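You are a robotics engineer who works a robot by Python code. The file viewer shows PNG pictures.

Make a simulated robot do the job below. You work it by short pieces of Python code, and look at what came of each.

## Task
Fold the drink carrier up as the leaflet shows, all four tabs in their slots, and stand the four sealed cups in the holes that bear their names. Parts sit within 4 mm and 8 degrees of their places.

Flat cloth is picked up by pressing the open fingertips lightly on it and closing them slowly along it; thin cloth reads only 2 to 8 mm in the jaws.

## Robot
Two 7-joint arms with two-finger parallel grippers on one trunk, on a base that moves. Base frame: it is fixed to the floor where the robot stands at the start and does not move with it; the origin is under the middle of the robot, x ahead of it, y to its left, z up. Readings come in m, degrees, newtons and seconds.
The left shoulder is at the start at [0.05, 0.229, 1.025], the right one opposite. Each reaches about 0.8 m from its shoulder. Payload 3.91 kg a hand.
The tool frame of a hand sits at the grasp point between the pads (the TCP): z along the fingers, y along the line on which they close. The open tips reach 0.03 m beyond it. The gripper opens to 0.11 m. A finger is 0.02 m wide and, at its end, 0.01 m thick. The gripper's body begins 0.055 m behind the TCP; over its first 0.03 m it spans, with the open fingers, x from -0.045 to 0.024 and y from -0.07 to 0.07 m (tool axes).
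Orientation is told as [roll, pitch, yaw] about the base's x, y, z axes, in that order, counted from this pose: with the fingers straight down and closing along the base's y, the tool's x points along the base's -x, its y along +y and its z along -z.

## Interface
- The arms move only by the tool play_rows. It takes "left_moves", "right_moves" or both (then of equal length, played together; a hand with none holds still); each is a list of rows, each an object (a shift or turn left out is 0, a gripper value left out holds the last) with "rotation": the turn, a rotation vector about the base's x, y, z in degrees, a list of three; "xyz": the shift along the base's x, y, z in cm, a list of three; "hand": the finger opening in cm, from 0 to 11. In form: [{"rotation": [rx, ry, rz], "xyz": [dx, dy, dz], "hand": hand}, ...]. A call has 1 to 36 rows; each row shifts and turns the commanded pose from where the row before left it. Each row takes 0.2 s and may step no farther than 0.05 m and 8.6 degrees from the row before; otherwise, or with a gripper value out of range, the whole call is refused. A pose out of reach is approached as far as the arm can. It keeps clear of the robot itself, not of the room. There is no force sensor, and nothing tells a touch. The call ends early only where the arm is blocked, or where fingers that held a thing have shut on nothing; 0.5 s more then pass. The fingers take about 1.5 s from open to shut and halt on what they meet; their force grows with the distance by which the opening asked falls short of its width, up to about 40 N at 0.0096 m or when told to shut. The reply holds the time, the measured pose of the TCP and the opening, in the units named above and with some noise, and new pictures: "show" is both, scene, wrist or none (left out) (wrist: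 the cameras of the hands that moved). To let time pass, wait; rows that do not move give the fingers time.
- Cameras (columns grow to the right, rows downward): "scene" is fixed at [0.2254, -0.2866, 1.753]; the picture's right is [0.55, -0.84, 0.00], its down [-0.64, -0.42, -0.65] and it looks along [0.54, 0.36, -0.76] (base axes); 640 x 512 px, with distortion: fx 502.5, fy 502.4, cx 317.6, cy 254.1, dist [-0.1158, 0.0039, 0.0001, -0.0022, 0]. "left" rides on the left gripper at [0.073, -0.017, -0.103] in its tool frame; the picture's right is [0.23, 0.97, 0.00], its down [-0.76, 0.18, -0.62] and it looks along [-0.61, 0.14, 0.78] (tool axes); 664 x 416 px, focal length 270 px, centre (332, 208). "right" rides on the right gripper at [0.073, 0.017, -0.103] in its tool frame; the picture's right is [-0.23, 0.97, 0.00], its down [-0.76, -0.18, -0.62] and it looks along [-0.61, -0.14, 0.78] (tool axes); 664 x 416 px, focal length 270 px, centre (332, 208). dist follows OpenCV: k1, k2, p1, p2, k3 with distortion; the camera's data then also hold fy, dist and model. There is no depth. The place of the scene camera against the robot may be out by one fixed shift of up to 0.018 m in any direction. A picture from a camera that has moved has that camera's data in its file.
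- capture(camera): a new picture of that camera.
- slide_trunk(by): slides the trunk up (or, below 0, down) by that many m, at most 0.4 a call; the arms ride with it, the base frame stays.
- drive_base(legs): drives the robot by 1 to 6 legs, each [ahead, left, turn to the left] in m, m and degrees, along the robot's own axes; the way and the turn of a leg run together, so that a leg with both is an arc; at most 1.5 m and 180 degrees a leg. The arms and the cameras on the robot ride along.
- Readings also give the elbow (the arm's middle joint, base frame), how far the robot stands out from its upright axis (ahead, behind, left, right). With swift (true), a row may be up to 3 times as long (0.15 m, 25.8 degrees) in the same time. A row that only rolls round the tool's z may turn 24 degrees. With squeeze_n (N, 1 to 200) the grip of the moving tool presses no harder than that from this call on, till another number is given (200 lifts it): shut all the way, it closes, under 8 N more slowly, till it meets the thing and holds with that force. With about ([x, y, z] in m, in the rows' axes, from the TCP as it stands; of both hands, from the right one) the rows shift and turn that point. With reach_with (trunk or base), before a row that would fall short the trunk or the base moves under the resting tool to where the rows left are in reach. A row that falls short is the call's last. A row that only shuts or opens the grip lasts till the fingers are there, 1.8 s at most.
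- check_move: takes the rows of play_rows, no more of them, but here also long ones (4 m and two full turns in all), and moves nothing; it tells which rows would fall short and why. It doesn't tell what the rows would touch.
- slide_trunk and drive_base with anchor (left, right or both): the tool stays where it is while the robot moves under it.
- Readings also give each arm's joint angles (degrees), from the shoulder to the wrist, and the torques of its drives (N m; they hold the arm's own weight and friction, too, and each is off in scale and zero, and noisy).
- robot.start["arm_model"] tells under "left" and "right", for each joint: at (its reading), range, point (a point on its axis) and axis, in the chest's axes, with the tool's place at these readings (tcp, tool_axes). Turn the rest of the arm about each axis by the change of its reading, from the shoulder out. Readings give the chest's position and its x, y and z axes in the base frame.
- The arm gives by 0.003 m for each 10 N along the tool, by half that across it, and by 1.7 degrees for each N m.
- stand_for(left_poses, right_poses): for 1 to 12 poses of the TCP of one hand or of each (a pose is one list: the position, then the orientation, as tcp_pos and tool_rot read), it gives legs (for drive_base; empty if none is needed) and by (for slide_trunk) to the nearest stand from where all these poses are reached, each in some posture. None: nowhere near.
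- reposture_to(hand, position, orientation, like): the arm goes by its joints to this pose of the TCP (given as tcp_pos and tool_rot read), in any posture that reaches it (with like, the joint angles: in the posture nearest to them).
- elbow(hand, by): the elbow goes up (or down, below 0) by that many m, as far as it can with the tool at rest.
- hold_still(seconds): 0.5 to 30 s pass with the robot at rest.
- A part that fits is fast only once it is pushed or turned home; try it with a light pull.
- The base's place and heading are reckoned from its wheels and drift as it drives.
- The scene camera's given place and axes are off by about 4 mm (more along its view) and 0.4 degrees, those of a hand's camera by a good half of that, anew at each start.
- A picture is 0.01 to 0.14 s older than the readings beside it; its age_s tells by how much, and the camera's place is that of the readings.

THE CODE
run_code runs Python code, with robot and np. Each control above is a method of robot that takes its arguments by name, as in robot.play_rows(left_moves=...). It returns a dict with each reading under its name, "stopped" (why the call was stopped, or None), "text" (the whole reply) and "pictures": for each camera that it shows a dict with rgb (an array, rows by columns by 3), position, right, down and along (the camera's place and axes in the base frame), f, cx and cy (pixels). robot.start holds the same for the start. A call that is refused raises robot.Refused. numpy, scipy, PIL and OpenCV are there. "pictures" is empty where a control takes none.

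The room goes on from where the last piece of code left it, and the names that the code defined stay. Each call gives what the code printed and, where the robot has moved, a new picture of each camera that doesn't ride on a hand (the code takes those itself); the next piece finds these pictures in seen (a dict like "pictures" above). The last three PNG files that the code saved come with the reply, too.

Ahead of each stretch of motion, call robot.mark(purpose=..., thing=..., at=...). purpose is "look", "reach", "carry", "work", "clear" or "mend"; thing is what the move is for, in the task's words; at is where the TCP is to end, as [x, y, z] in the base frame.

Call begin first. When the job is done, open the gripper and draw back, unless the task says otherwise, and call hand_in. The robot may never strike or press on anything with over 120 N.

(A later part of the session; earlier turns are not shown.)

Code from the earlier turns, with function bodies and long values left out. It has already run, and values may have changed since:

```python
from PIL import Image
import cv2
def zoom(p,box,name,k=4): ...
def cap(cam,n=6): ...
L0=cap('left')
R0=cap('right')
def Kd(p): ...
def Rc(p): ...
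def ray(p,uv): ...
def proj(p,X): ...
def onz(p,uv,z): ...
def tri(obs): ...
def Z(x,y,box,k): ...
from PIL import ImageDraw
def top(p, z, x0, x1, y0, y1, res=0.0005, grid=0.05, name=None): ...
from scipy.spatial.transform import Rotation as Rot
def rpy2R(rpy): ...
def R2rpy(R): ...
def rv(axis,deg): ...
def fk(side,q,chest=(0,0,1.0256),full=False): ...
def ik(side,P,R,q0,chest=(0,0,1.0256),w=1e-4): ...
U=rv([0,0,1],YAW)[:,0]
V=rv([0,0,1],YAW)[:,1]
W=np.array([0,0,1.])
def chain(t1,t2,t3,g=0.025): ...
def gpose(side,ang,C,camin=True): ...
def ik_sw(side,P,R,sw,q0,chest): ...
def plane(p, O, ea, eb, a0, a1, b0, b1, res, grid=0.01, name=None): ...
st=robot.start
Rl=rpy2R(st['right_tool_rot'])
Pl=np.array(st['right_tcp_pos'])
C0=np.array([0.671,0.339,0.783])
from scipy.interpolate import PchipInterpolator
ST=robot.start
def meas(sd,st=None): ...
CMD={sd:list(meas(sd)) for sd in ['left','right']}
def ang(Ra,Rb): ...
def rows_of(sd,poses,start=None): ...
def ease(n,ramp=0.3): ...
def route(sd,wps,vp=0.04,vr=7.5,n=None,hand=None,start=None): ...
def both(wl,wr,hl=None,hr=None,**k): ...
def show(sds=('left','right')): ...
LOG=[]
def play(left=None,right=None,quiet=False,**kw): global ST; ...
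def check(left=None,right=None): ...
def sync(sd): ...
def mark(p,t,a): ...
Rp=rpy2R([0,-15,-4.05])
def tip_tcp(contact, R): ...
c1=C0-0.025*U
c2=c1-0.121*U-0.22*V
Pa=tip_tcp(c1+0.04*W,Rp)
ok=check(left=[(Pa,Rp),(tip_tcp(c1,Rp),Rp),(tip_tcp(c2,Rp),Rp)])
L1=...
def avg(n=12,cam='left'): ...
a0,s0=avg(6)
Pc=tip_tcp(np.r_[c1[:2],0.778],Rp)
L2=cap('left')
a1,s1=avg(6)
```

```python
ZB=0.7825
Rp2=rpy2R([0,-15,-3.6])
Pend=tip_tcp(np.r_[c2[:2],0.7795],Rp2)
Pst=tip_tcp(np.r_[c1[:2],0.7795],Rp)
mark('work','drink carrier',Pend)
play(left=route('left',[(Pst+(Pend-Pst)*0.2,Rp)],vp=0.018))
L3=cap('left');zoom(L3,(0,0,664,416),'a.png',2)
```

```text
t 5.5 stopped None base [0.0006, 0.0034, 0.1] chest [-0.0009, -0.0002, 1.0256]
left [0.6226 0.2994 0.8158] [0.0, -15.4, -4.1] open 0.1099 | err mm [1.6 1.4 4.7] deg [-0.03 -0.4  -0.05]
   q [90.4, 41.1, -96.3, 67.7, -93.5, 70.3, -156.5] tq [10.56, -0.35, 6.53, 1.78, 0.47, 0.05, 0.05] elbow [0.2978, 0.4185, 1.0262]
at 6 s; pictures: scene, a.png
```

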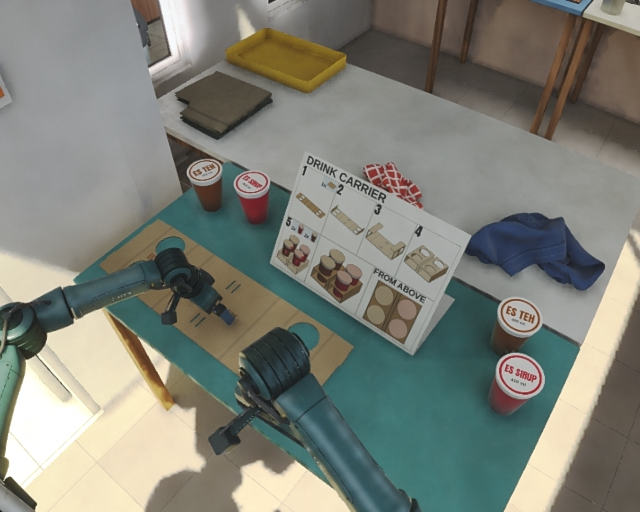

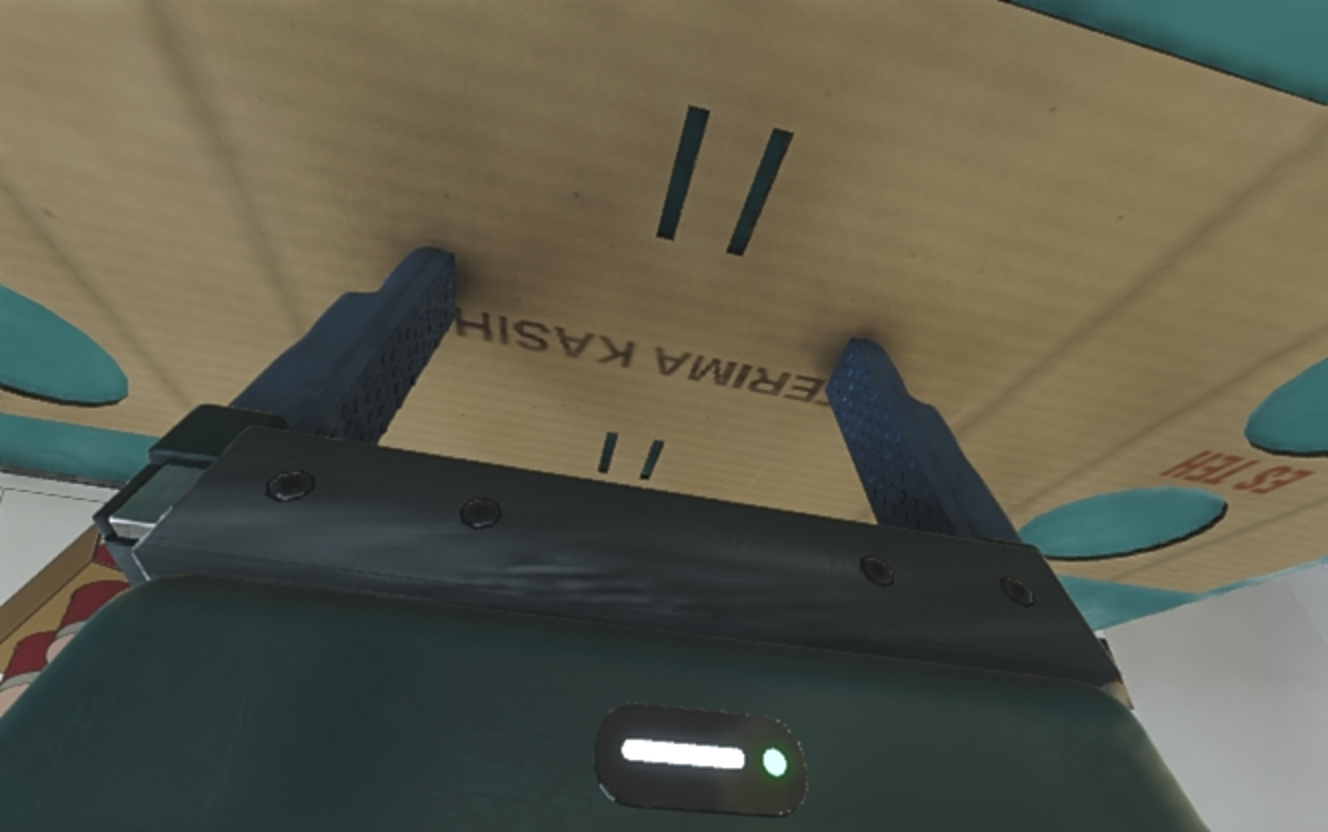

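```python
ps=np.array([robot.capture(camera='left')['pictures']['left']['position'] for i in range(6)]);print(ps, L2['position'],L3['position'],L1['position'])
play(left=route('left',[(Pend,Rp2)],vp=0.022))
L4=cap('left');R4=cap('right');zoom(L4,(0,0,664,416),'a.png',2)
C1=C0-0.121*U-0.22*V
plane(R4,C1,-V,U,-0.35,0.35,-0.15,0.12,0.0004,0.05,'b.png')
```

```text
[[0.523  0.2881 0.8956]
 [0.523  0.2881 0.8956]
 [0.523  0.2881 0.8956]
 [0.523  0.2881 0.8956]
 [0.523  0.2881 0.8956]
 [0.523  0.2881 0.8956]] [0.5495 0.3298 0.893 ] [0.523  0.2881 0.8956] [0.55   0.3306 0.9344]
t 8.6 stopped None base [0.0006, 0.0034, 0.1] chest [0.0002, 0.0004, 1.0292]
left [0.5144 0.1301 0.8146] [0.0, -15.4, -3.5] open 0.11 | err mm [1.  1.6 3.5] deg [-0.02 -0.4   0.1 ]
   q [92.5, 35.0, -98.9, 98.9, -102.9, 74.9, -117.2] tq [8.79, -1.28, 6.12, 2.42, 0.82, -0.25, 0.07] elbow [0.3139, 0.3901, 1.0359]
at 9 s; pictures: scene, a.png, b.png
```

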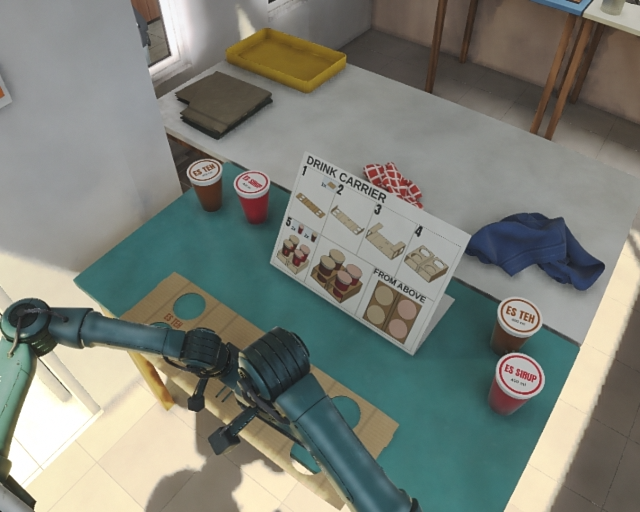

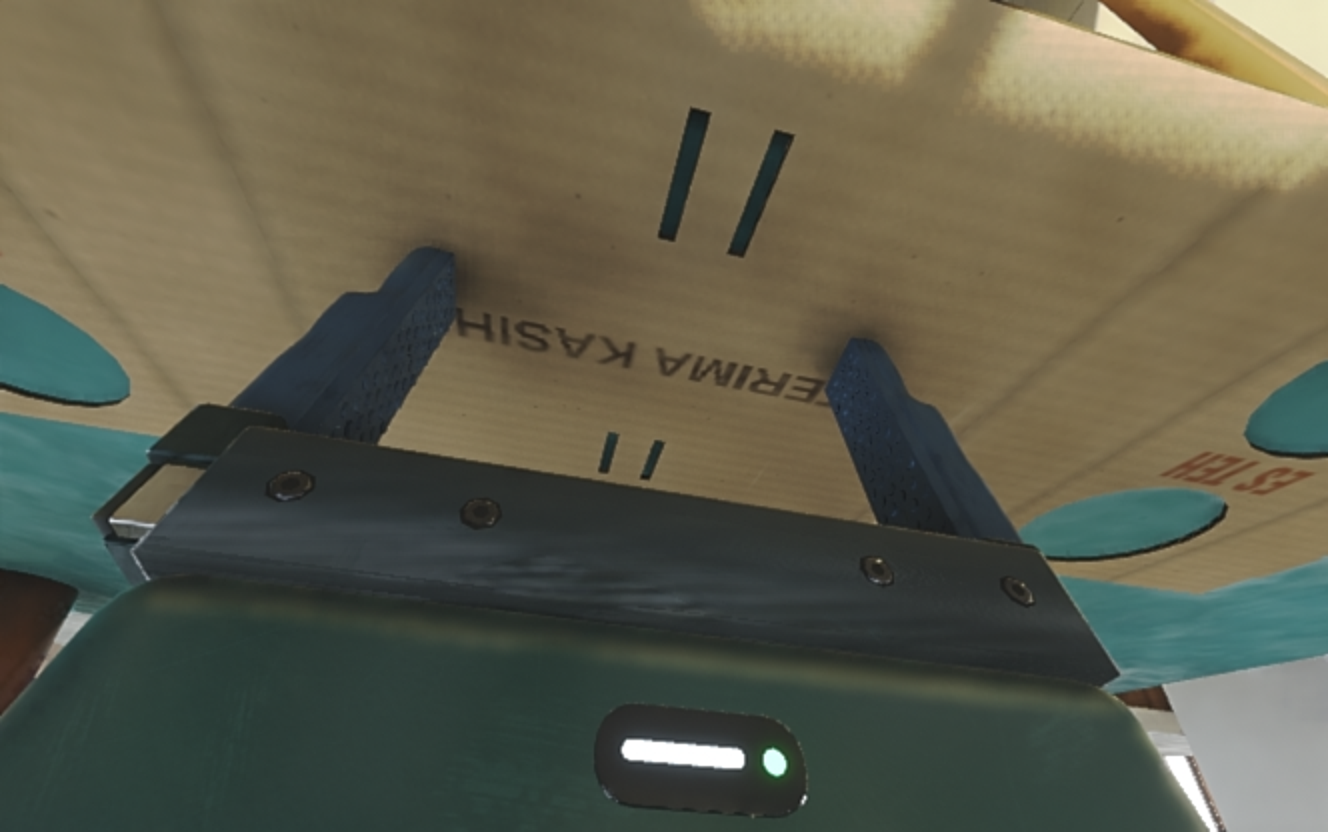

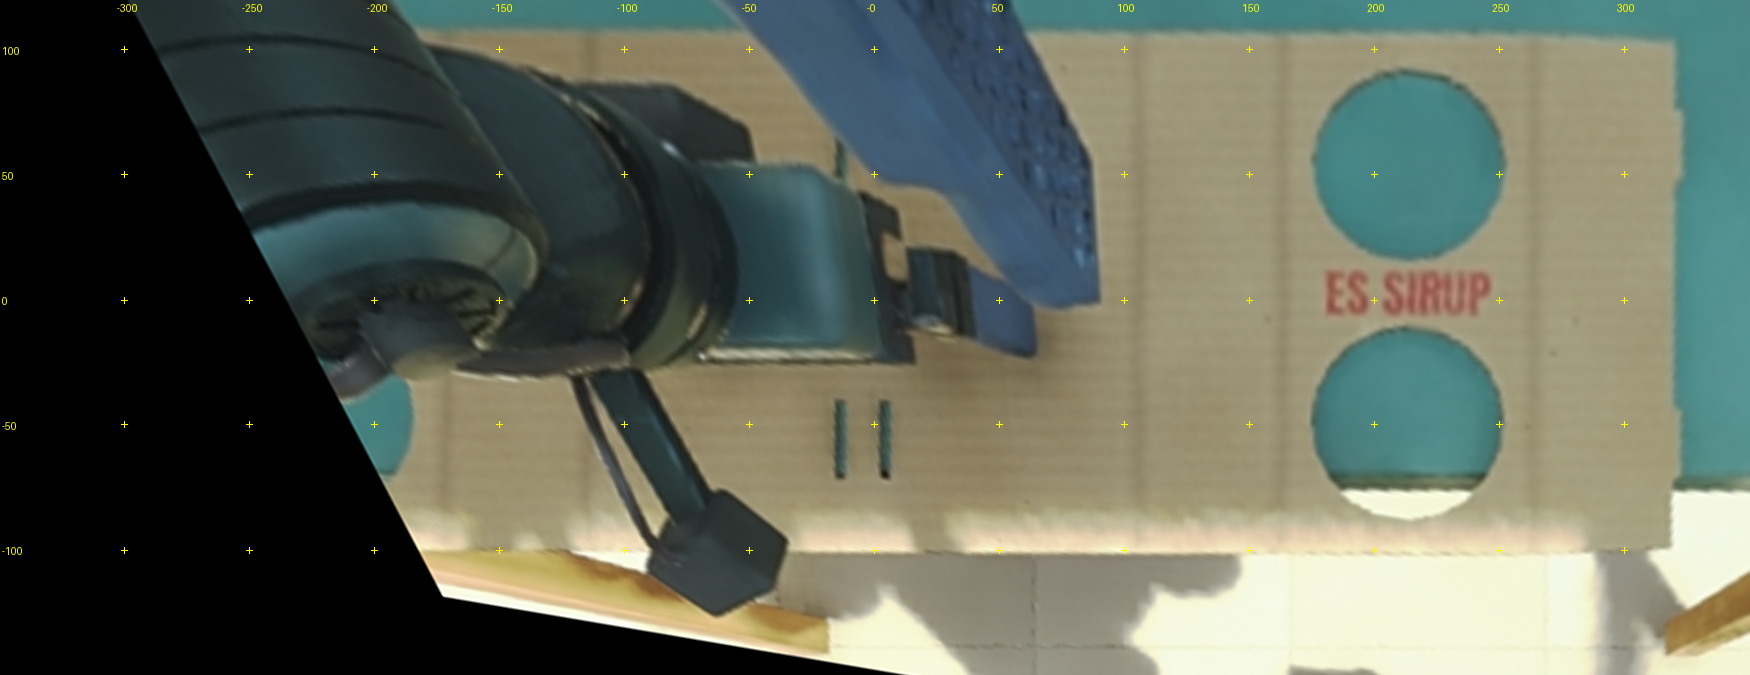

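```python
MOUNT={}
for sd,sg in (('left',1),('right',-1)):
    al=np.array([-0.607,0.1416*sg,0.782]);al/=np.linalg.norm(al); ri=np.array([0.2272*sg,0.9738,0]);ri-=al*(ri@al);ri/=np.linalg.norm(ri)
    MOUNT[sd]=dict(position=np.array([0.073,-0.017*sg,-0.103]),right=ri,down=np.cross(al,ri),along=al)
def intool(p,sd):
    q=dict(p);q.update(MOUNT[sd]);return q
ims=[]
for p,sd in ((L0,'left'),(R0,'right')):
    for x in (0.01,-0.01):
        ims.append(plane(intool(p,sd),[x,0,0],[0,1,0],[0,0,1],-0.08,0.08,-0.005,0.037,0.0001,0.005))
def stack(ims,name,vert=True):
    if vert:
        o=Image.new('RGB',(max(i.width for i in ims),sum(i.height for i in ims)));y=0
        for i in ims:o.paste(i,(0,y));y+=i.height
    else:
        o=Image.new('RGB',(sum(i.width for i in ims),max(i.height for i in ims)));y=0
        for i in ims:o.paste(i,(y,0));y+=i.width
    o.save(name)
stack(ims[:2],'a.png');stack(ims[2:],'b.png')
for p,st in ((L0,robot.start),(L1,LOG[0]),(L2,LOG[1]),(L3,LOG[2]),(L4,LOG[3])):
    P,R=meas('left',st);print(R.T@(p['position']-P),R.T@p['along'],R.T@p['right'])
```

```text
[ 0.0735 -0.018  -0.1035] [-0.6076  0.1402  0.7817] [0.2253 0.9743 0.0004]
[ 0.074  -0.0159 -0.1017] [-0.6055  0.1411  0.7832] [0.2283 0.9735 0.0011]
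[ 0.0742 -0.0179 -0.1018] [-0.6083  0.145   0.7803] [ 0.2294  0.9734 -0.002 ]
[ 0.0738 -0.0184 -0.1031] [-0.6069  0.139   0.7826] [0.2241 0.9746 0.0006]
[ 0.0737 -0.0177 -0.1026] [-0.6075  0.1395  0.782 ] [0.2256 0.9743 0.0015]
at 9 s; pictures: a.png, b.png
```

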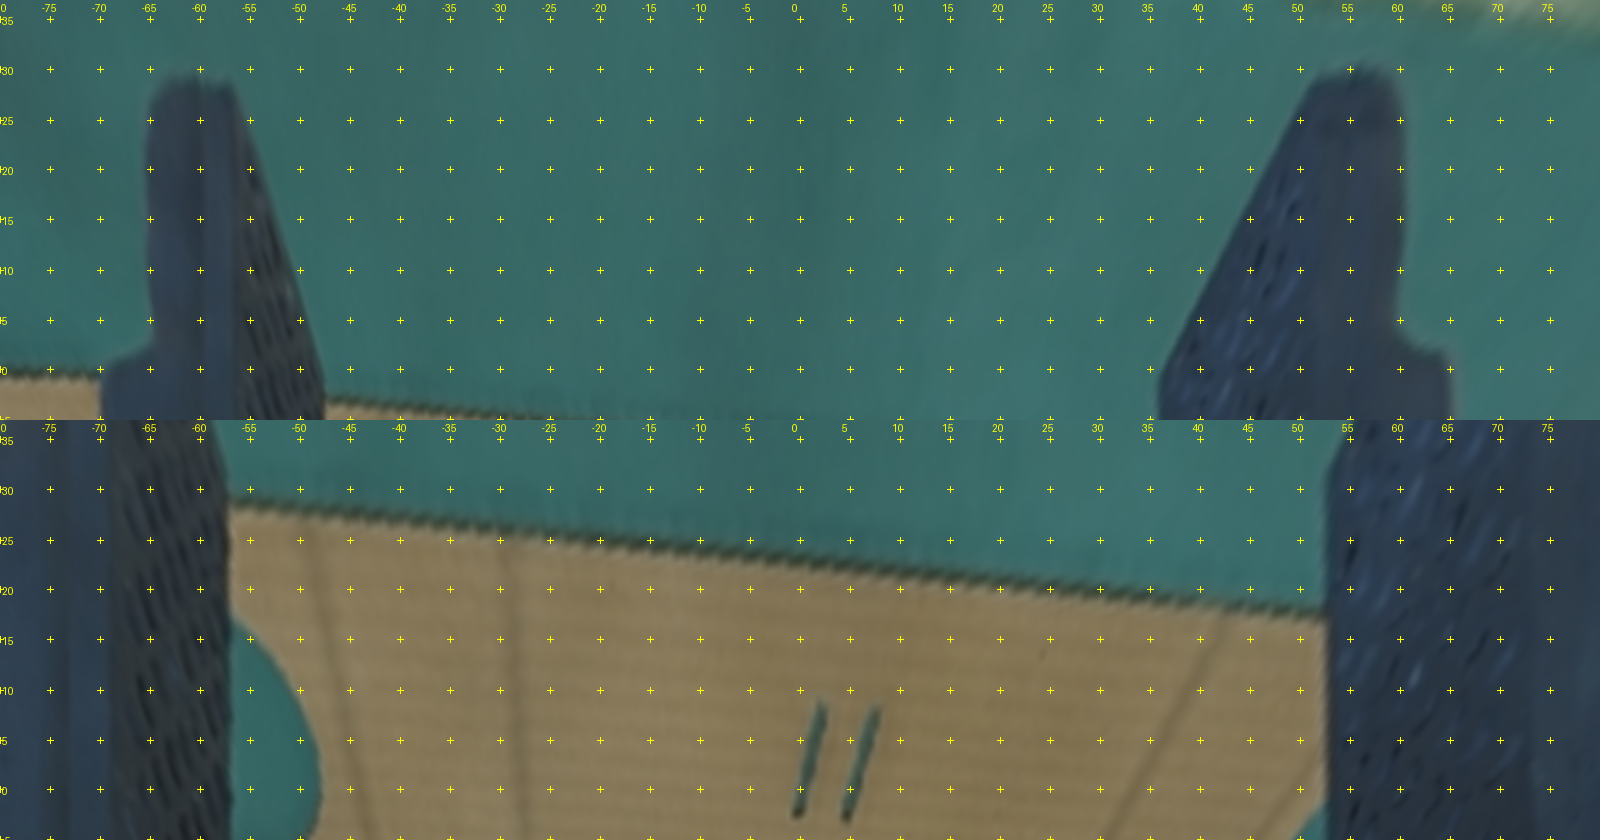

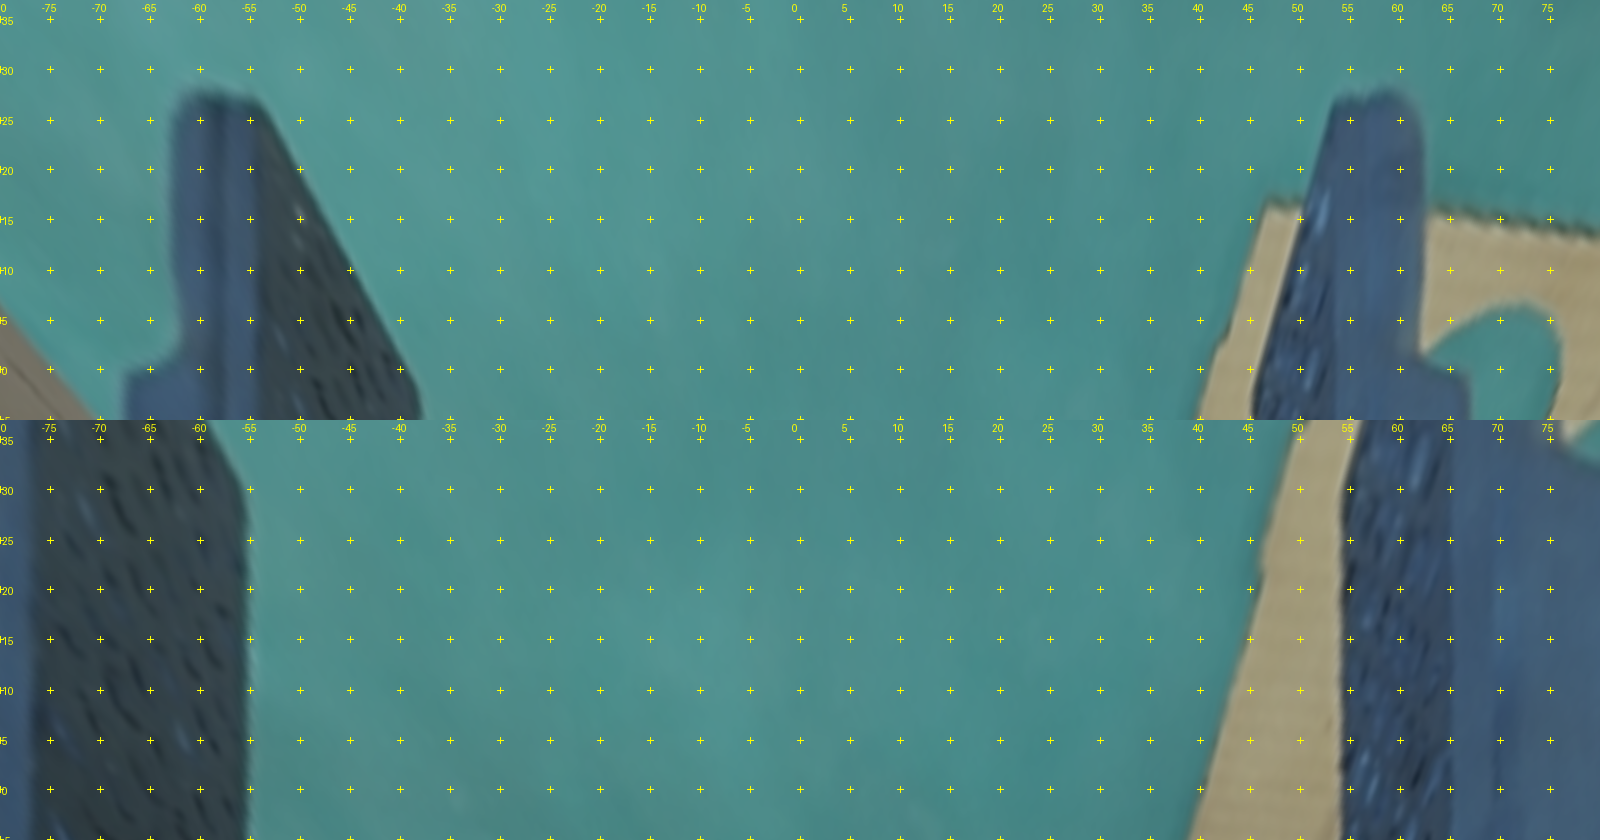

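```python
MOUNT['left']['position']=np.array([0.0735,-0.0147,-0.1032]);MOUNT['right']['position']=np.array([0.0735,0.0175,-0.1017])
NOM={'left':np.array([0.0734,-0.0172,-0.1027]),'right':np.array([0.0734,0.0172,-0.1027])}
def setcam(p,sd,P,R):
    q=dict(p);m=MOUNT[sd];q['position']=P+R@m['position']
    for k in ('right','down','along'): q[k]=R@m[k]
    q['tcp']=P;q['R']=R;return q
def hcap(sd,usecmd=False,n=4):
    p=cap(sd,n);R2=Rc(p).T@Rc(MOUNT[sd]);P1,R1=meas(sd)
    R=Rot.from_matrix([R1,R2]).mean().as_matrix();P=(P1+p['position']-R2@NOM[sd])/2
    if usecmd: P=(P+CMD[sd][0])/2;R=Rot.from_matrix([R,CMD[sd][1]]).mean().as_matrix()
    return setcam(p,sd,P,R)
B0,LW,LT,G=0.1095,0.058,0.1005,0.026
def chain(t1,t2,t3,g=G):
    a=np.radians(np.cumsum([t1,t2,t3]));l=[LW,LT,g]
    return B0+np.dot(l,np.cos(a)),np.dot(l,np.sin(a)),t1+t2+t3
CB=C1+0.003*U+0.004*V;CB[2]=0.7815
CG=CB-(0.103+0.005)*U
print(CB,CG)
Pl=CMD['left'][0]
Pup=np.array([0.46,0.22,0.96])
mark('clear','drink carrier',Pup)
play(left=route('left',[(Pl+0.03*W,Rp2),(Pup,rpy2R([0,-25,-3.6]))],hand=3))
ch=(-0.10,0.13,1.0256)
QG={}
for sd in ('left','right'):
    P,R=gpose(sd,(0,0,0),CG);P=P-0.09*U+0.13*W
    q,e=ik_sw(sd,P,R,25,np.array([15,20,-5,110,0,-30,100.]),ch);QG[sd]=(P,R,q);print(sd,P,R2rpy(R),q.round(0),e)
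    q0=np.array(ST[sd+'_joint angles'])
    for t in np.linspace(0,1,9):
        p,r,pts=fk(sd,q0+(q-q0)*t,ch,True);print('   ',p,r[:,2],pts[3])
```

```text
[0.5397 0.1308 0.7815] [0.4319 0.1376 0.7815]
t 10.4 stopped None base [0.0006, 0.0034, 0.1] chest [-0.0004, 0.0007, 1.0245]
left [0.4619 0.2197 0.9608] [0.0, -24.8, -3.8] open 0.0299 | err mm [ 1.9 -0.3  0.8] deg [ 0.01  0.2  -0.2 ]
   q [109.3, 56.8, -91.4, 117.8, -94.6, 84.7, -122.4] tq [9.17, -2.11, 8.71, -0.15, -0.39, -0.14, -0.02] elbow [0.2246, 0.4772, 1.0837]
left [0.3605 0.4367 0.9115] [-90.    0.   86.4] [ -9.  21.  13. 136.  21. -39.  96.] 4.401727873032143e-08
    [0.3615 0.3493 0.9618] [ 0.418  -0.0288 -0.908 ] [0.1262 0.6074 1.0868]
    [0.3142 0.2308 0.9502] [ 0.1967 -0.4995 -0.8437] [0.154  0.5924 1.046 ]
    [0.2589 0.1488 0.9878] [-0.0526 -0.8443 -0.5333] [0.1694 0.5768 0.9948]
    [0.2298 0.1194 1.0576] [-0.1648 -0.9845 -0.0598] [0.1693 0.5606 0.9374]
    [0.2446 0.1433 1.1232] [-0.051  -0.9145  0.4014] [0.1517 0.5441 0.8787]
    [0.2946 0.2075 1.1475] [ 0.2533 -0.6959  0.672 ] [0.1164 0.5274 0.8244]
    [0.3507 0.2907 1.112 ] [ 0.6179 -0.4257  0.6611] [0.0648 0.5104 0.7798]
    [0.3797 0.372  1.0242] [ 0.896  -0.1958  0.3984] [0.     0.493  0.7498]
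    [0.3605 0.4367 0.9115] [ 0.998  -0.0628  0.    ] [-0.0735  0.4751  0.7384]
right [ 0.3236 -0.1502  0.9115] [ 90.    0.  -93.6] [-14.  21.   4. 145.  -7. -43. 116.] 2.1482080901740846e-08
    [0.3055 0.0352 1.0881] [-0.0014 -0.0009 -1.    ] [ 0.2114 -0.2171  1.1448]
    [0.2676 0.1178 1.0488] [-0.2399  0.4239 -0.8734] [ 0.2344 -0.2151  1.0715]
    [0.2259 0.1685 1.063 ] [-0.4505  0.7412 -0.4977] [ 0.237  -0.2135  0.9942]
    [0.2133 0.1758 1.1079] [-0.4719  0.8815  0.017 ] [ 0.2187 -0.2124  0.9186]
    [0.24   0.1409 1.1464] [-0.2494  0.8387  0.4842] [ 0.1804 -0.2116  0.8504]
    [0.2914 0.0752 1.1474] [0.1482 0.6574 0.7388] [ 0.1248 -0.2112  0.7946]
    [ 0.3386 -0.0049  1.0994] [0.5771 0.4065 0.7083] [ 0.0556 -0.2109  0.7558]
    [ 0.3544 -0.0838  1.0127] [0.8917 0.1515 0.4265] [-0.0221 -0.2109  0.7372]
    [ 0.3236 -0.1502  0.9115] [ 0.998  -0.0628  0.    ] [-0.1025 -0.2109  0.7406]
at 10 s; pictures: scene
```

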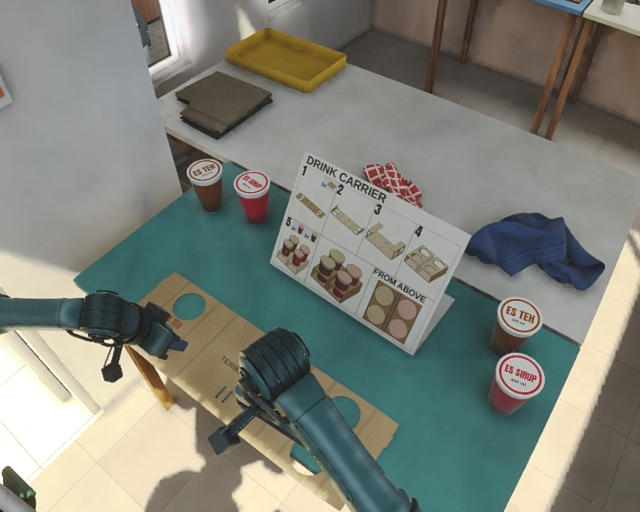

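```python
S1=cap('scene');L5=hcap('left',True);R5=hcap('right',True)
mark('reach','drink carrier',gpose('left',(0,0,0),CG)[0])
ST=robot.drive_base(legs=[[-0.154,0.135,-3.6]]);print(ST['text'])
sync('left');sync('right')
S2=cap('scene');print({k:v for k,v in S2.items() if k!='rgb'})
L6=hcap('left');R6=hcap('right')
stack([plane(p,CB+0.0015*W,-V,U,-0.35,0.35,-0.13,0.12,0.0005,0.05) for p in (R5,R6)],'a.png')
stack([plane(p,CB+0.0015*W,-V,U,-0.35,0.35,-0.13,0.12,0.0005,0.05) for p in (L5,L6)],'b.png')
```

```text
t: 12.3
left_tcp_pos: [0.3241, 0.3304, 0.9605]
left_tool_rot: [-0.1, -24.7, -7.2]
left_opening: 0.0299
left_joint angles: [109.3, 56.7, -91.4, 117.7, -94.6, 84.8, -122.3]
left_joint torques: [9.16, -2.05, 8.68, -0.14, -0.5, -0.14, 0.03]
left_elbow: [0.1036, 0.6017, 1.0882]
right_tcp_pos: [0.2485, 0.0205, 1.0873]
right_tool_rot: [-0.1, 0.0, -3.4]
right_opening: 0.1102
right_joint angles: [113.4, 25.9, -73.6, 90.9, -66.4, 114.9, -106.6]
right_joint torques: [11.43, 0.75, 5.26, -2.31, 0.06, -0.08, -0.1]
right_elbow: [0.1409, -0.2265, 1.1443]
trunk travel left (down, up): [-0.244, 0.259]
robot x, y, heading: [-0.149, 0.1418, -3.5]
stands out: [0.485, 0.295, 0.538, 0.415]
chest position: [-0.1503, 0.1401, 1.0242]
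chest axes: [[0.9982, -0.0593, -0.0002], [0.0593, 0.9982, 0.0002], [0.0001, -0.0002, 1.0]]
{'position': array([ 0.2254, -0.2866,  1.753 ]), 'right': array([ 0.5486, -0.8361,  0.    ]), 'down': array([-0.6365, -0.4176, -0.6484]), 'along': array([ 0.5421,  0.3557, -0.7613]), 'f': 502.5, 'cx': 317.6, 'cy': 254.1, 'fy': 502.4, 'dist': array([-0.1158,  0.0039,  0.0001, -0.0022,  0.    ]), 'model': 'radial', 'age_s': 0.014}
at 12 s; pictures: scene, a.png, b.png
```

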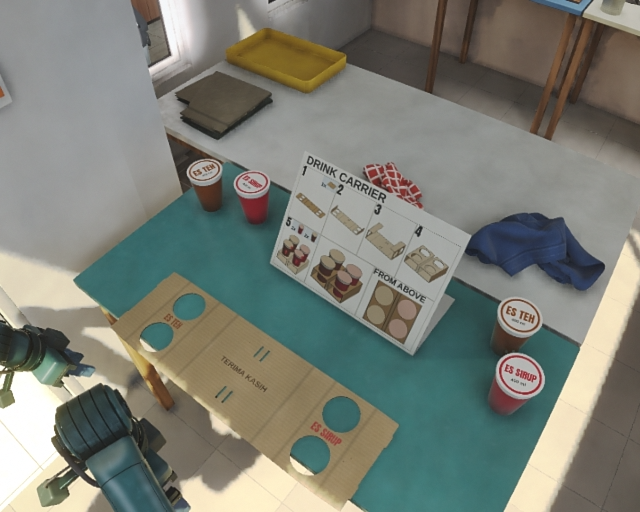

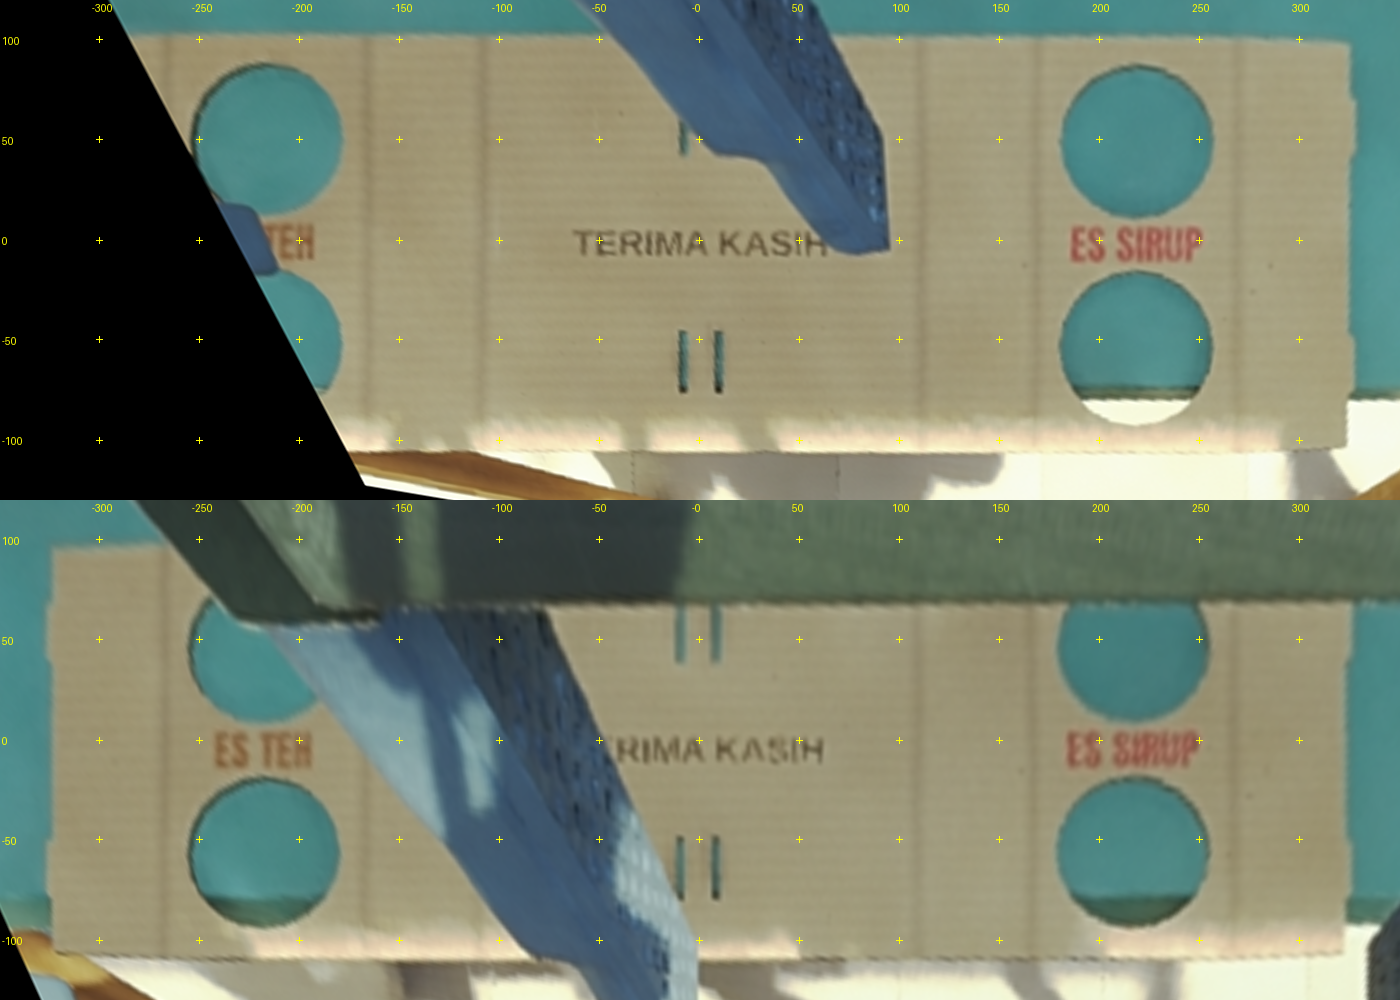

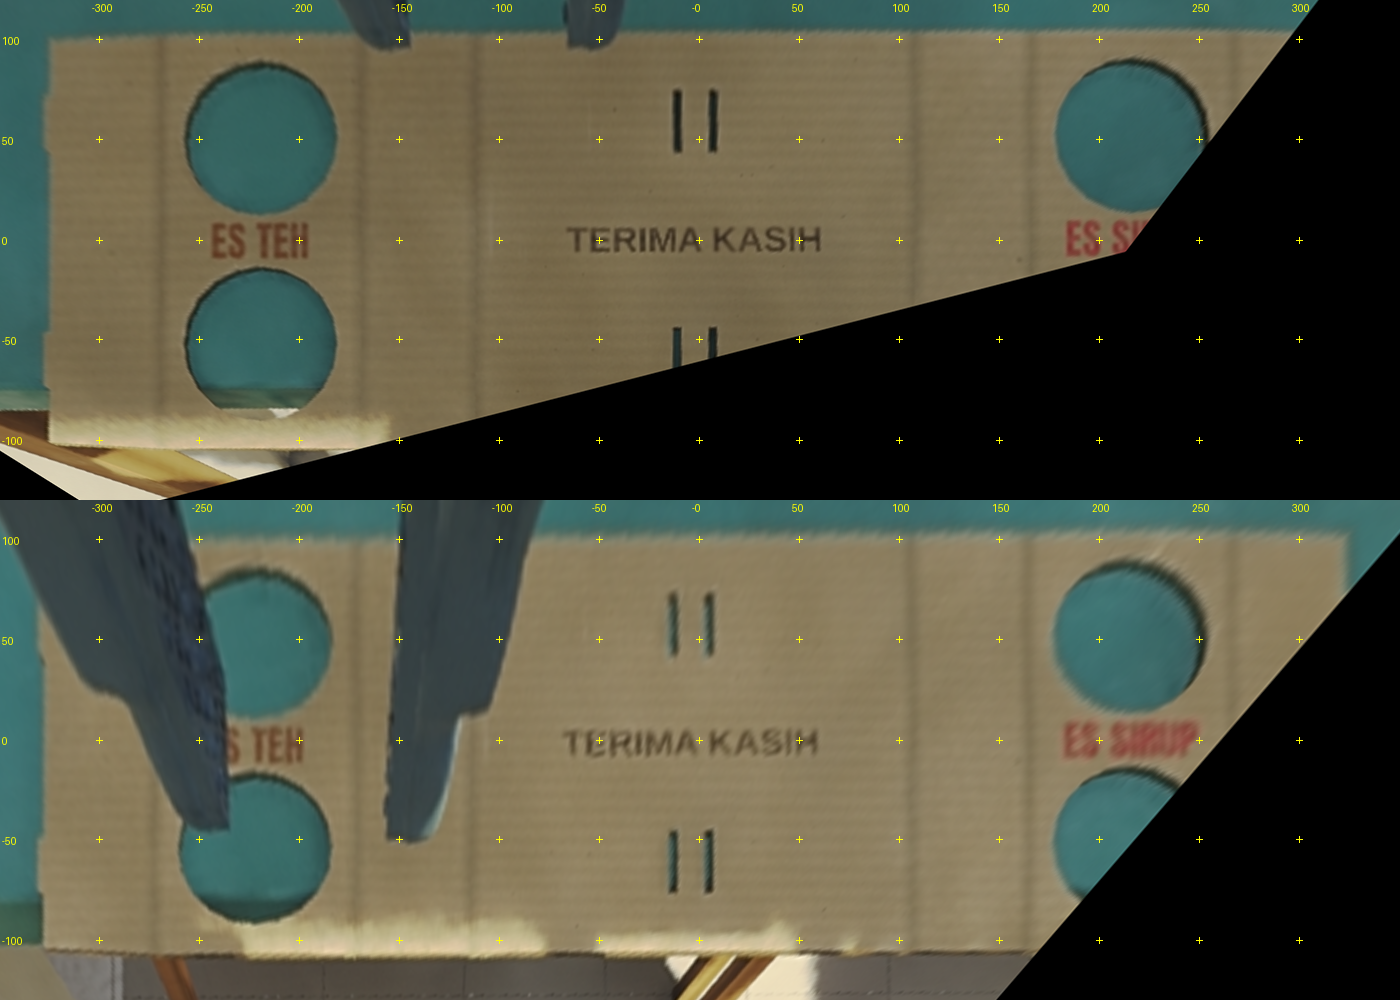

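```python
CB=CB-0.003*U+0.002*V
YAW=-3.45;U=rv(W,YAW)[:,0];V=rv(W,YAW)[:,1]
CG=CB-(0.103+0.007)*U
def tochest(P,R):
    Rb=rv(W,ST['robot x, y, heading'][2]);return Rb.T@(P-np.array(ST['chest position'])),Rb.T@R
def fromchest(P):
    Rb=rv(W,ST['robot x, y, heading'][2]);return Rb@P+np.array(ST['chest position'])
def repost(sd,P,R,q):
    global ST
    try:
        ST=robot.reposture_to(hand=sd,position=[float(v) for v in P],orientation=[float(v) for v in R2rpy(R)],like=[float(v) for v in q])
        CMD[sd]=[np.array(P),R];show([sd]);return True
    except robot.Refused as e:
        print('refused',e);return False
for sd in ('right','left'):
    P,R=gpose(sd,(0,0,0),CG);P=P-0.07*U+0.12*W
    q,e=ik_sw(sd,*tochest(P,R),30,np.array([15,20,-5,110,0,-30,100.]),(0,0,0));QG[sd]=(P,R,q);print(sd,P,R2rpy(R),q.round(0),e)
mark('reach','drink carrier',gpose('right',(0,0,0),CG)[0])
repost('right',*QG['right'])
```

```text
right [ 0.3394 -0.1496  0.9015] [ 90.     0.   -93.45] [  2.  27.  -7. 130.  -9. -42. 124.] 1.7900835051701664e-12
left [0.3748 0.4373 0.9015] [-90.     0.    86.55] [ -2.  27.   8. 127.  12. -36. 108.] 2.3663277231671958e-09
t 17.8 stopped None base [-0.1494, 0.1422, -3.5] chest [-0.1508, 0.1406, 1.0242]
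right [ 0.3389 -0.1485  0.9019] [90.0, 0.1, -93.4] open 0.1102 | err mm [-0.5  1.1  0.4] deg [ 0.1  -0.01  0.05]
   q [55.2, 68.7, -78.7, 129.9, 152.3, 62.0, 9.4] tq [7.92, 4.31, 5.44, 1.83, -1.04, 0.08, -0.01] elbow [-0.0211, -0.3812, 0.9518]
at 18 s; pictures: scene
```

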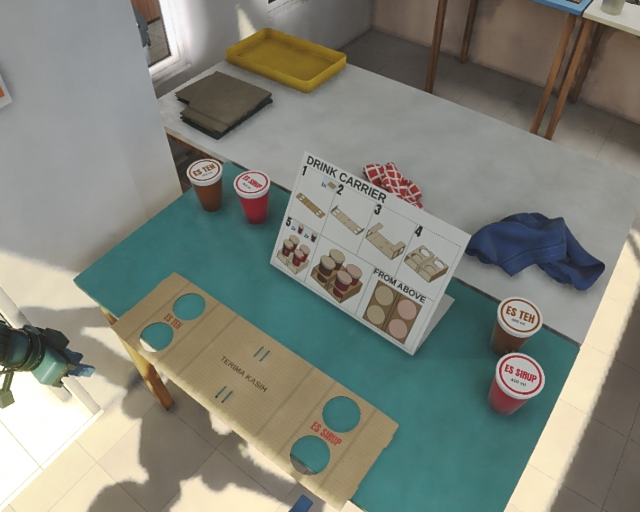

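```python
print(ST['text'])
def simj(sd,q1,q0=None,n=21):
    q0=np.array(ST[sd+'_joint angles']) if q0 is None else q0
    ps=np.array([fromchest(fk(sd,q0+(q1-q0)*t,(0,0,0))[0]) for t in np.linspace(0,1,n)])
    a,b=ps[0],ps[-1];d=b-a;L=max(d@d,1e-9)
    dev=[np.linalg.norm(p-(a+d*np.clip((p-a)@d/L,0,1))) for p in ps]
    return round(max(dev),3),round(min(a[2],b[2])-ps[:,2].min(),3),ps
d,sk,ps=simj('right',QG['right'][2]);print(d,sk,ps[::2])
d,sk,ps=simj('left',QG['left'][2]);print(d,sk,ps[::2])
fold=[(0,0,a) for a in range(0,90,15)]+[(0,a,90) for a in range(0,90,15)]+[(a,90,90) for a in range(0,91,15)]
check(right=[gpose('right',a,CG) for a in fold])
```

```text
t: 17.8
left_tcp_pos: [0.3222, 0.3317, 0.9597]
left_tool_rot: [-0.1, -24.7, -7.2]
left_opening: 0.0299
left_joint angles: [109.3, 56.7, -91.4, 117.7, -94.6, 84.8, -122.3]
left_joint torques: [9.1, -1.75, 8.76, 0.09, -0.51, -0.22, 0.03]
left_elbow: [0.1024, 0.6038, 1.0874]
right_tcp_pos: [0.3389, -0.1485, 0.9019]
right_tool_rot: [90.0, 0.1, -93.4]
right_opening: 0.1102
right_joint angles: [55.2, 68.7, -78.7, 129.9, 152.3, 62.0, 9.4]
right_joint torques: [7.92, 4.31, 5.44, 1.83, -1.04, 0.08, -0.01]
right_elbow: [-0.0211, -0.3812, 0.9518]
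trunk travel left (down, up): [-0.244, 0.259]
robot x, y, heading: [-0.1494, 0.1422, -3.5]
stands out: [0.536, 0.295, 0.538, 0.574]
chest position: [-0.1508, 0.1406, 1.0242]
chest axes: [[0.9982, -0.0593, 0.0], [0.0593, 0.9982, 0.0], [0.0, 0.0, 1.0]]
0.24 0.0 [[ 0.3389 -0.1492  0.902 ]
 [ 0.3356 -0.0862  0.9487]
 [ 0.3157 -0.0337  0.9853]
 [ 0.2899  0.0066  1.0077]
 [ 0.2689  0.0348  1.015 ]
 [ 0.2605  0.0506  1.0096]
 [ 0.2681  0.052   0.9955]
 [ 0.2896  0.0351  0.9761]
 [ 0.317  -0.0042  0.9535]
 [ 0.3379 -0.0672  0.9284]
 [ 0.3389 -0.1491  0.9015]]
0.261 0.0 [[0.3235 0.3313 0.9604]
 [0.2913 0.2453 0.949 ]
 [0.2533 0.1763 0.9655]
 [0.2243 0.1327 1.0057]
 [0.2164 0.1192 1.0573]
 [0.2345 0.1358 1.1034]
 [0.2741 0.178  1.1271]
 [0.323  0.2381 1.117 ]
 [0.3652 0.3071 1.0704]
 [0.3856 0.3761 0.994 ]
 [0.3743 0.4378 0.9015]]
right hand would fall short: row 14, 15, 16, 17, 18, 19 (row 14: joint 5, 7 at its end (1 is at the shoulder); short by 0.007 m and 3.0 degrees; another posture of the arm reaches the last pose; with reach_with the robot looks for a place from which the rows are in reach)
at 18 s; pictures: scene
```

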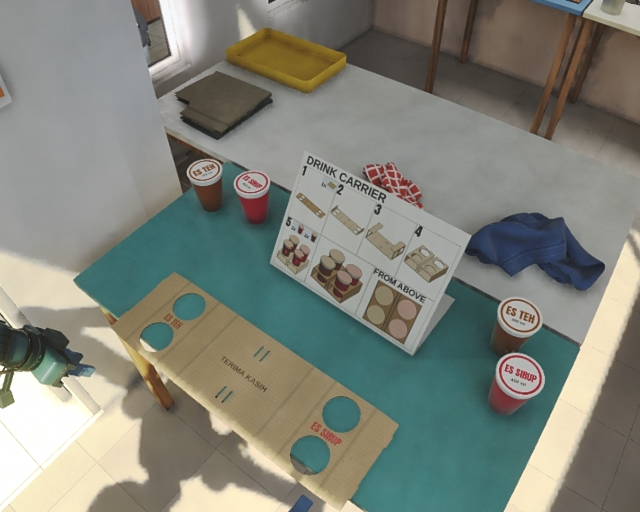

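```python
for sd in ('right','left'):
    s=1 if sd=='left' else -1
    res=[]
    for du in (-0.07,):
      for dz in (0.0,0.04,0.12,0.2):
        for dv in (0,-0.08,-0.16):
          for sw in (20,35,45):
            P,R=gpose(sd,(0,0,0),CG);P=P+du*U+dz*W+s*dv*V
            q,e=ik_sw(sd,*tochest(P,R),sw,np.array([15,20,-5,110,0,-30,100.]),(0,0,0))
            d,sk,ps=simj(sd,q)
            res.append((d,sk,du,dz,dv,sw,q.round(0),round(float(((ps-CG)@U).max()),3)))
    print(sd)
    for r in res:
        if r[0]<0.21: print(*r)
```

```text
right
0.2 0.0 -0.07 0.0 0 20 [ -8.  16.  -5. 115. -23. -18. 126.] -0.063
0.197 0.0 -0.07 0.0 0 35 [ -6.  28. -14. 115. -43. -25. 156.] -0.066
0.194 0.0 -0.07 0.0 0 45 [ -3.  36. -21. 115. -49. -31. 169.] -0.067
0.203 0.0 -0.07 0.0 -0.08 35 [  3.  28. -33. 114. -53. -41. 165.] -0.069
0.191 0.011 -0.07 0.0 -0.08 45 [  9.  35. -42. 114. -53. -48. 172.] -0.07
0.182 0.0 -0.07 0.0 -0.16 20 [  6.  15. -39. 110. -59. -45. 159.] -0.07
0.161 0.019 -0.07 0.0 -0.16 35 [ 15.  24. -51. 110. -56. -55. 168.] -0.07
0.15 0.038 -0.07 0.0 -0.16 45 [ 22.  28. -60. 110. -54. -62. 173.] -0.07
0.207 0.0 -0.07 0.04 0 35 [ -4.  29. -12. 121. -30. -30. 144.] -0.068
0.201 0.0 -0.07 0.04 0 45 [ -2.  37. -19. 121. -37. -35. 158.] -0.069
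0.201 0.0 -0.07 0.04 -0.08 35 [  6.  29. -32. 120. -43. -45. 156.] -0.07
0.187 0.014 -0.07 0.04 -0.08 45 [ 12.  36. -40. 120. -44. -51. 164.] -0.07
0.177 0.0 -0.07 0.04 -0.16 20 [  8.  15. -38. 116. -51. -48. 150.] -0.07
0.157 0.02 -0.07 0.04 -0.16 35 [ 17.  24. -49. 116. -50. -58. 160.] -0.07
0.149 0.041 -0.07 0.04 -0.16 45 [ 25.  28. -58. 116. -47. -65. 166.] -0.07
0.202 0.001 -0.07 0.12 -0.08 35 [ 14.  29. -30. 129. -28. -55. 141.] -0.07
0.191 0.022 -0.07 0.12 -0.08 45 [ 19.  36. -37. 129. -29. -60. 151.] -0.07
0.184 0.0 -0.07 0.12 -0.16 20 [ 15.  12. -36. 124. -38. -58. 134.] -0.07
0.171 0.028 -0.07 0.12 -0.16 35 [ 24.  22. -46. 124. -37. -67. 146.] -0.07
0.166 0.051 -0.07 0.12 -0.16 45 [ 32.  27. -54. 124. -35. -72. 154.] -0.07
0.203 0.0 -0.07 0.2 -0.08 45 [ 31.  35. -34. 134. -14. -71. 141.] -0.07
0.198 0.0 -0.07 0.2 -0.16 20 [ 26.   7. -34. 129. -29. -70. 123.] -0.07
0.188 0.0 -0.07 0.2 -0.16 35 [ 34.  18. -43. 129. -26. -77. 135.] -0.07
0.184 0.0 -0.07 0.2 -0.16 45 [ 41.  24. -50. 129. -24. -81. 144.] -0.07
left
0.193 0.0 -0.07 0.0 0 45 [-10.  34.  -5. 112. -38. -17. 160.] -0.045
0.208 0.0 -0.07 0.0 -0.08 45 [ -2.  36. -24. 115. -50. -34. 170.] -0.053
0.202 0.0 -0.07 0.04 0 45 [ -9.  36.  -3. 118. -22. -22. 146.] -0.051
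at 18 s; pictures: none, as the robot has not moved
```

```python
CAND={}
for sd in ('right','left'):
    s=1 if sd=='left' else -1
    res=[]
    for du in (-0.10,):
      for dz in (0.0,0.03):
        for dv in (0.04,0,-0.04):
         for yw in (0,15):
          for pt in (0,12):
           for sw in (30,42):
            P,R=gpose(sd,(0,0,0),CG);P=P+du*U+dz*W+s*dv*V
            R=rv(W,-s*yw)@rv(V,pt)@R
            q,e=ik_sw(sd,*tochest(P,R),sw,np.array([15,20,-5,110,-20,-30,120.]),(0,0,0))
            d,sk,ps=simj(sd,q)
            res.append((d,sk,du,dz,dv,yw,pt,sw,q.round(0),round(float(((ps-CG)@U).max()),3)))
    print(sd)
    for r in sorted(res,key=lambda r:r[0]):
        if r[0]<0.192 and r[8][6]<166 and r[8][5]<-10: print(*r)
```

```text
right
0.124 0.0 -0.1 0.03 0.04 15 0 42 [-15.  31.   6. 119.  53. -13.  70.] -0.068
0.128 0.0 -0.1 0.0 0.04 15 0 30 [-15.  20.  10. 114.  76. -19.  38.] -0.064
0.14 0.0 -0.1 0.0 0 15 0 30 [-14.  21.   2. 117.  54. -13.  59.] -0.068
0.142 0.0 -0.1 0.0 0.04 15 12 42 [-14.  32.   5. 120.  42. -26.  82.] -0.069
0.146 0.0 -0.1 0.03 0.04 15 0 30 [-14.  21.  11. 119.  65. -22.  52.] -0.067
0.157 0.0 -0.1 0.03 0.04 15 12 42 [-13.  34.   7. 123.  40. -31.  87.] -0.069
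0.158 0.0 -0.1 0.03 0 15 0 42 [-13.  33.  -3. 121.  13. -13. 108.] -0.07
0.162 0.0 -0.1 0.03 0 15 0 30 [-13.  23.   3. 121.  43. -18.  72.] -0.069
0.164 0.0 -0.1 0.0 0.04 15 12 30 [-12.  22.  11. 120.  49. -33.  67.] -0.068
0.165 0.0 -0.1 0.0 0 15 12 42 [-12.  33.  -3. 122.  22. -26. 101.] -0.07
0.172 0.0 -0.1 0.0 -0.04 15 0 30 [-13.  23.  -7. 119.  11. -11. 100.] -0.07
0.179 0.0 -0.1 0.0 0 15 12 30 [-12.  23.   3. 122.  34. -31.  81.] -0.069
0.179 0.0 -0.1 0.03 0 15 12 42 [-10.  35.  -2. 126.  23. -32. 103.] -0.071
0.18 0.0 -0.1 0.03 0.04 15 12 30 [-11.  24.  12. 123.  46. -38.  73.] -0.069
0.182 0.0 -0.1 0.0 0.04 0 0 30 [-15.  22.   1. 118. -20. -15. 130.] -0.07
0.183 0.0 -0.1 0.0 0.04 0 0 42 [-15.  32.  -6. 118. -42. -20. 160.] -0.071
0.184 0.0 -0.1 0.0 0.04 0 12 42 [-13.  34.  -4. 124.  -8. -33. 131.] -0.071
0.186 0.0 -0.1 0.0 -0.04 15 0 42 [-11.  33. -14. 119. -31. -13. 149.] -0.071
0.188 0.0 -0.1 0.03 -0.04 15 0 30 [-11.  24.  -6. 123.  12. -17. 101.] -0.07
0.189 0.0 -0.1 0.0 -0.04 15 12 42 [ -8.  35. -13. 124.   3. -29. 119.] -0.071
0.189 0.0 -0.1 0.03 0.04 0 0 42 [-14.  33.  -4. 123. -30. -24. 149.] -0.071
0.19 0.0 -0.1 0.03 -0.04 15 0 42 [ -9.  34. -13. 123. -17. -18. 137.] -0.071
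left
at 18 s; pictures: none, as the robot has not moved
```

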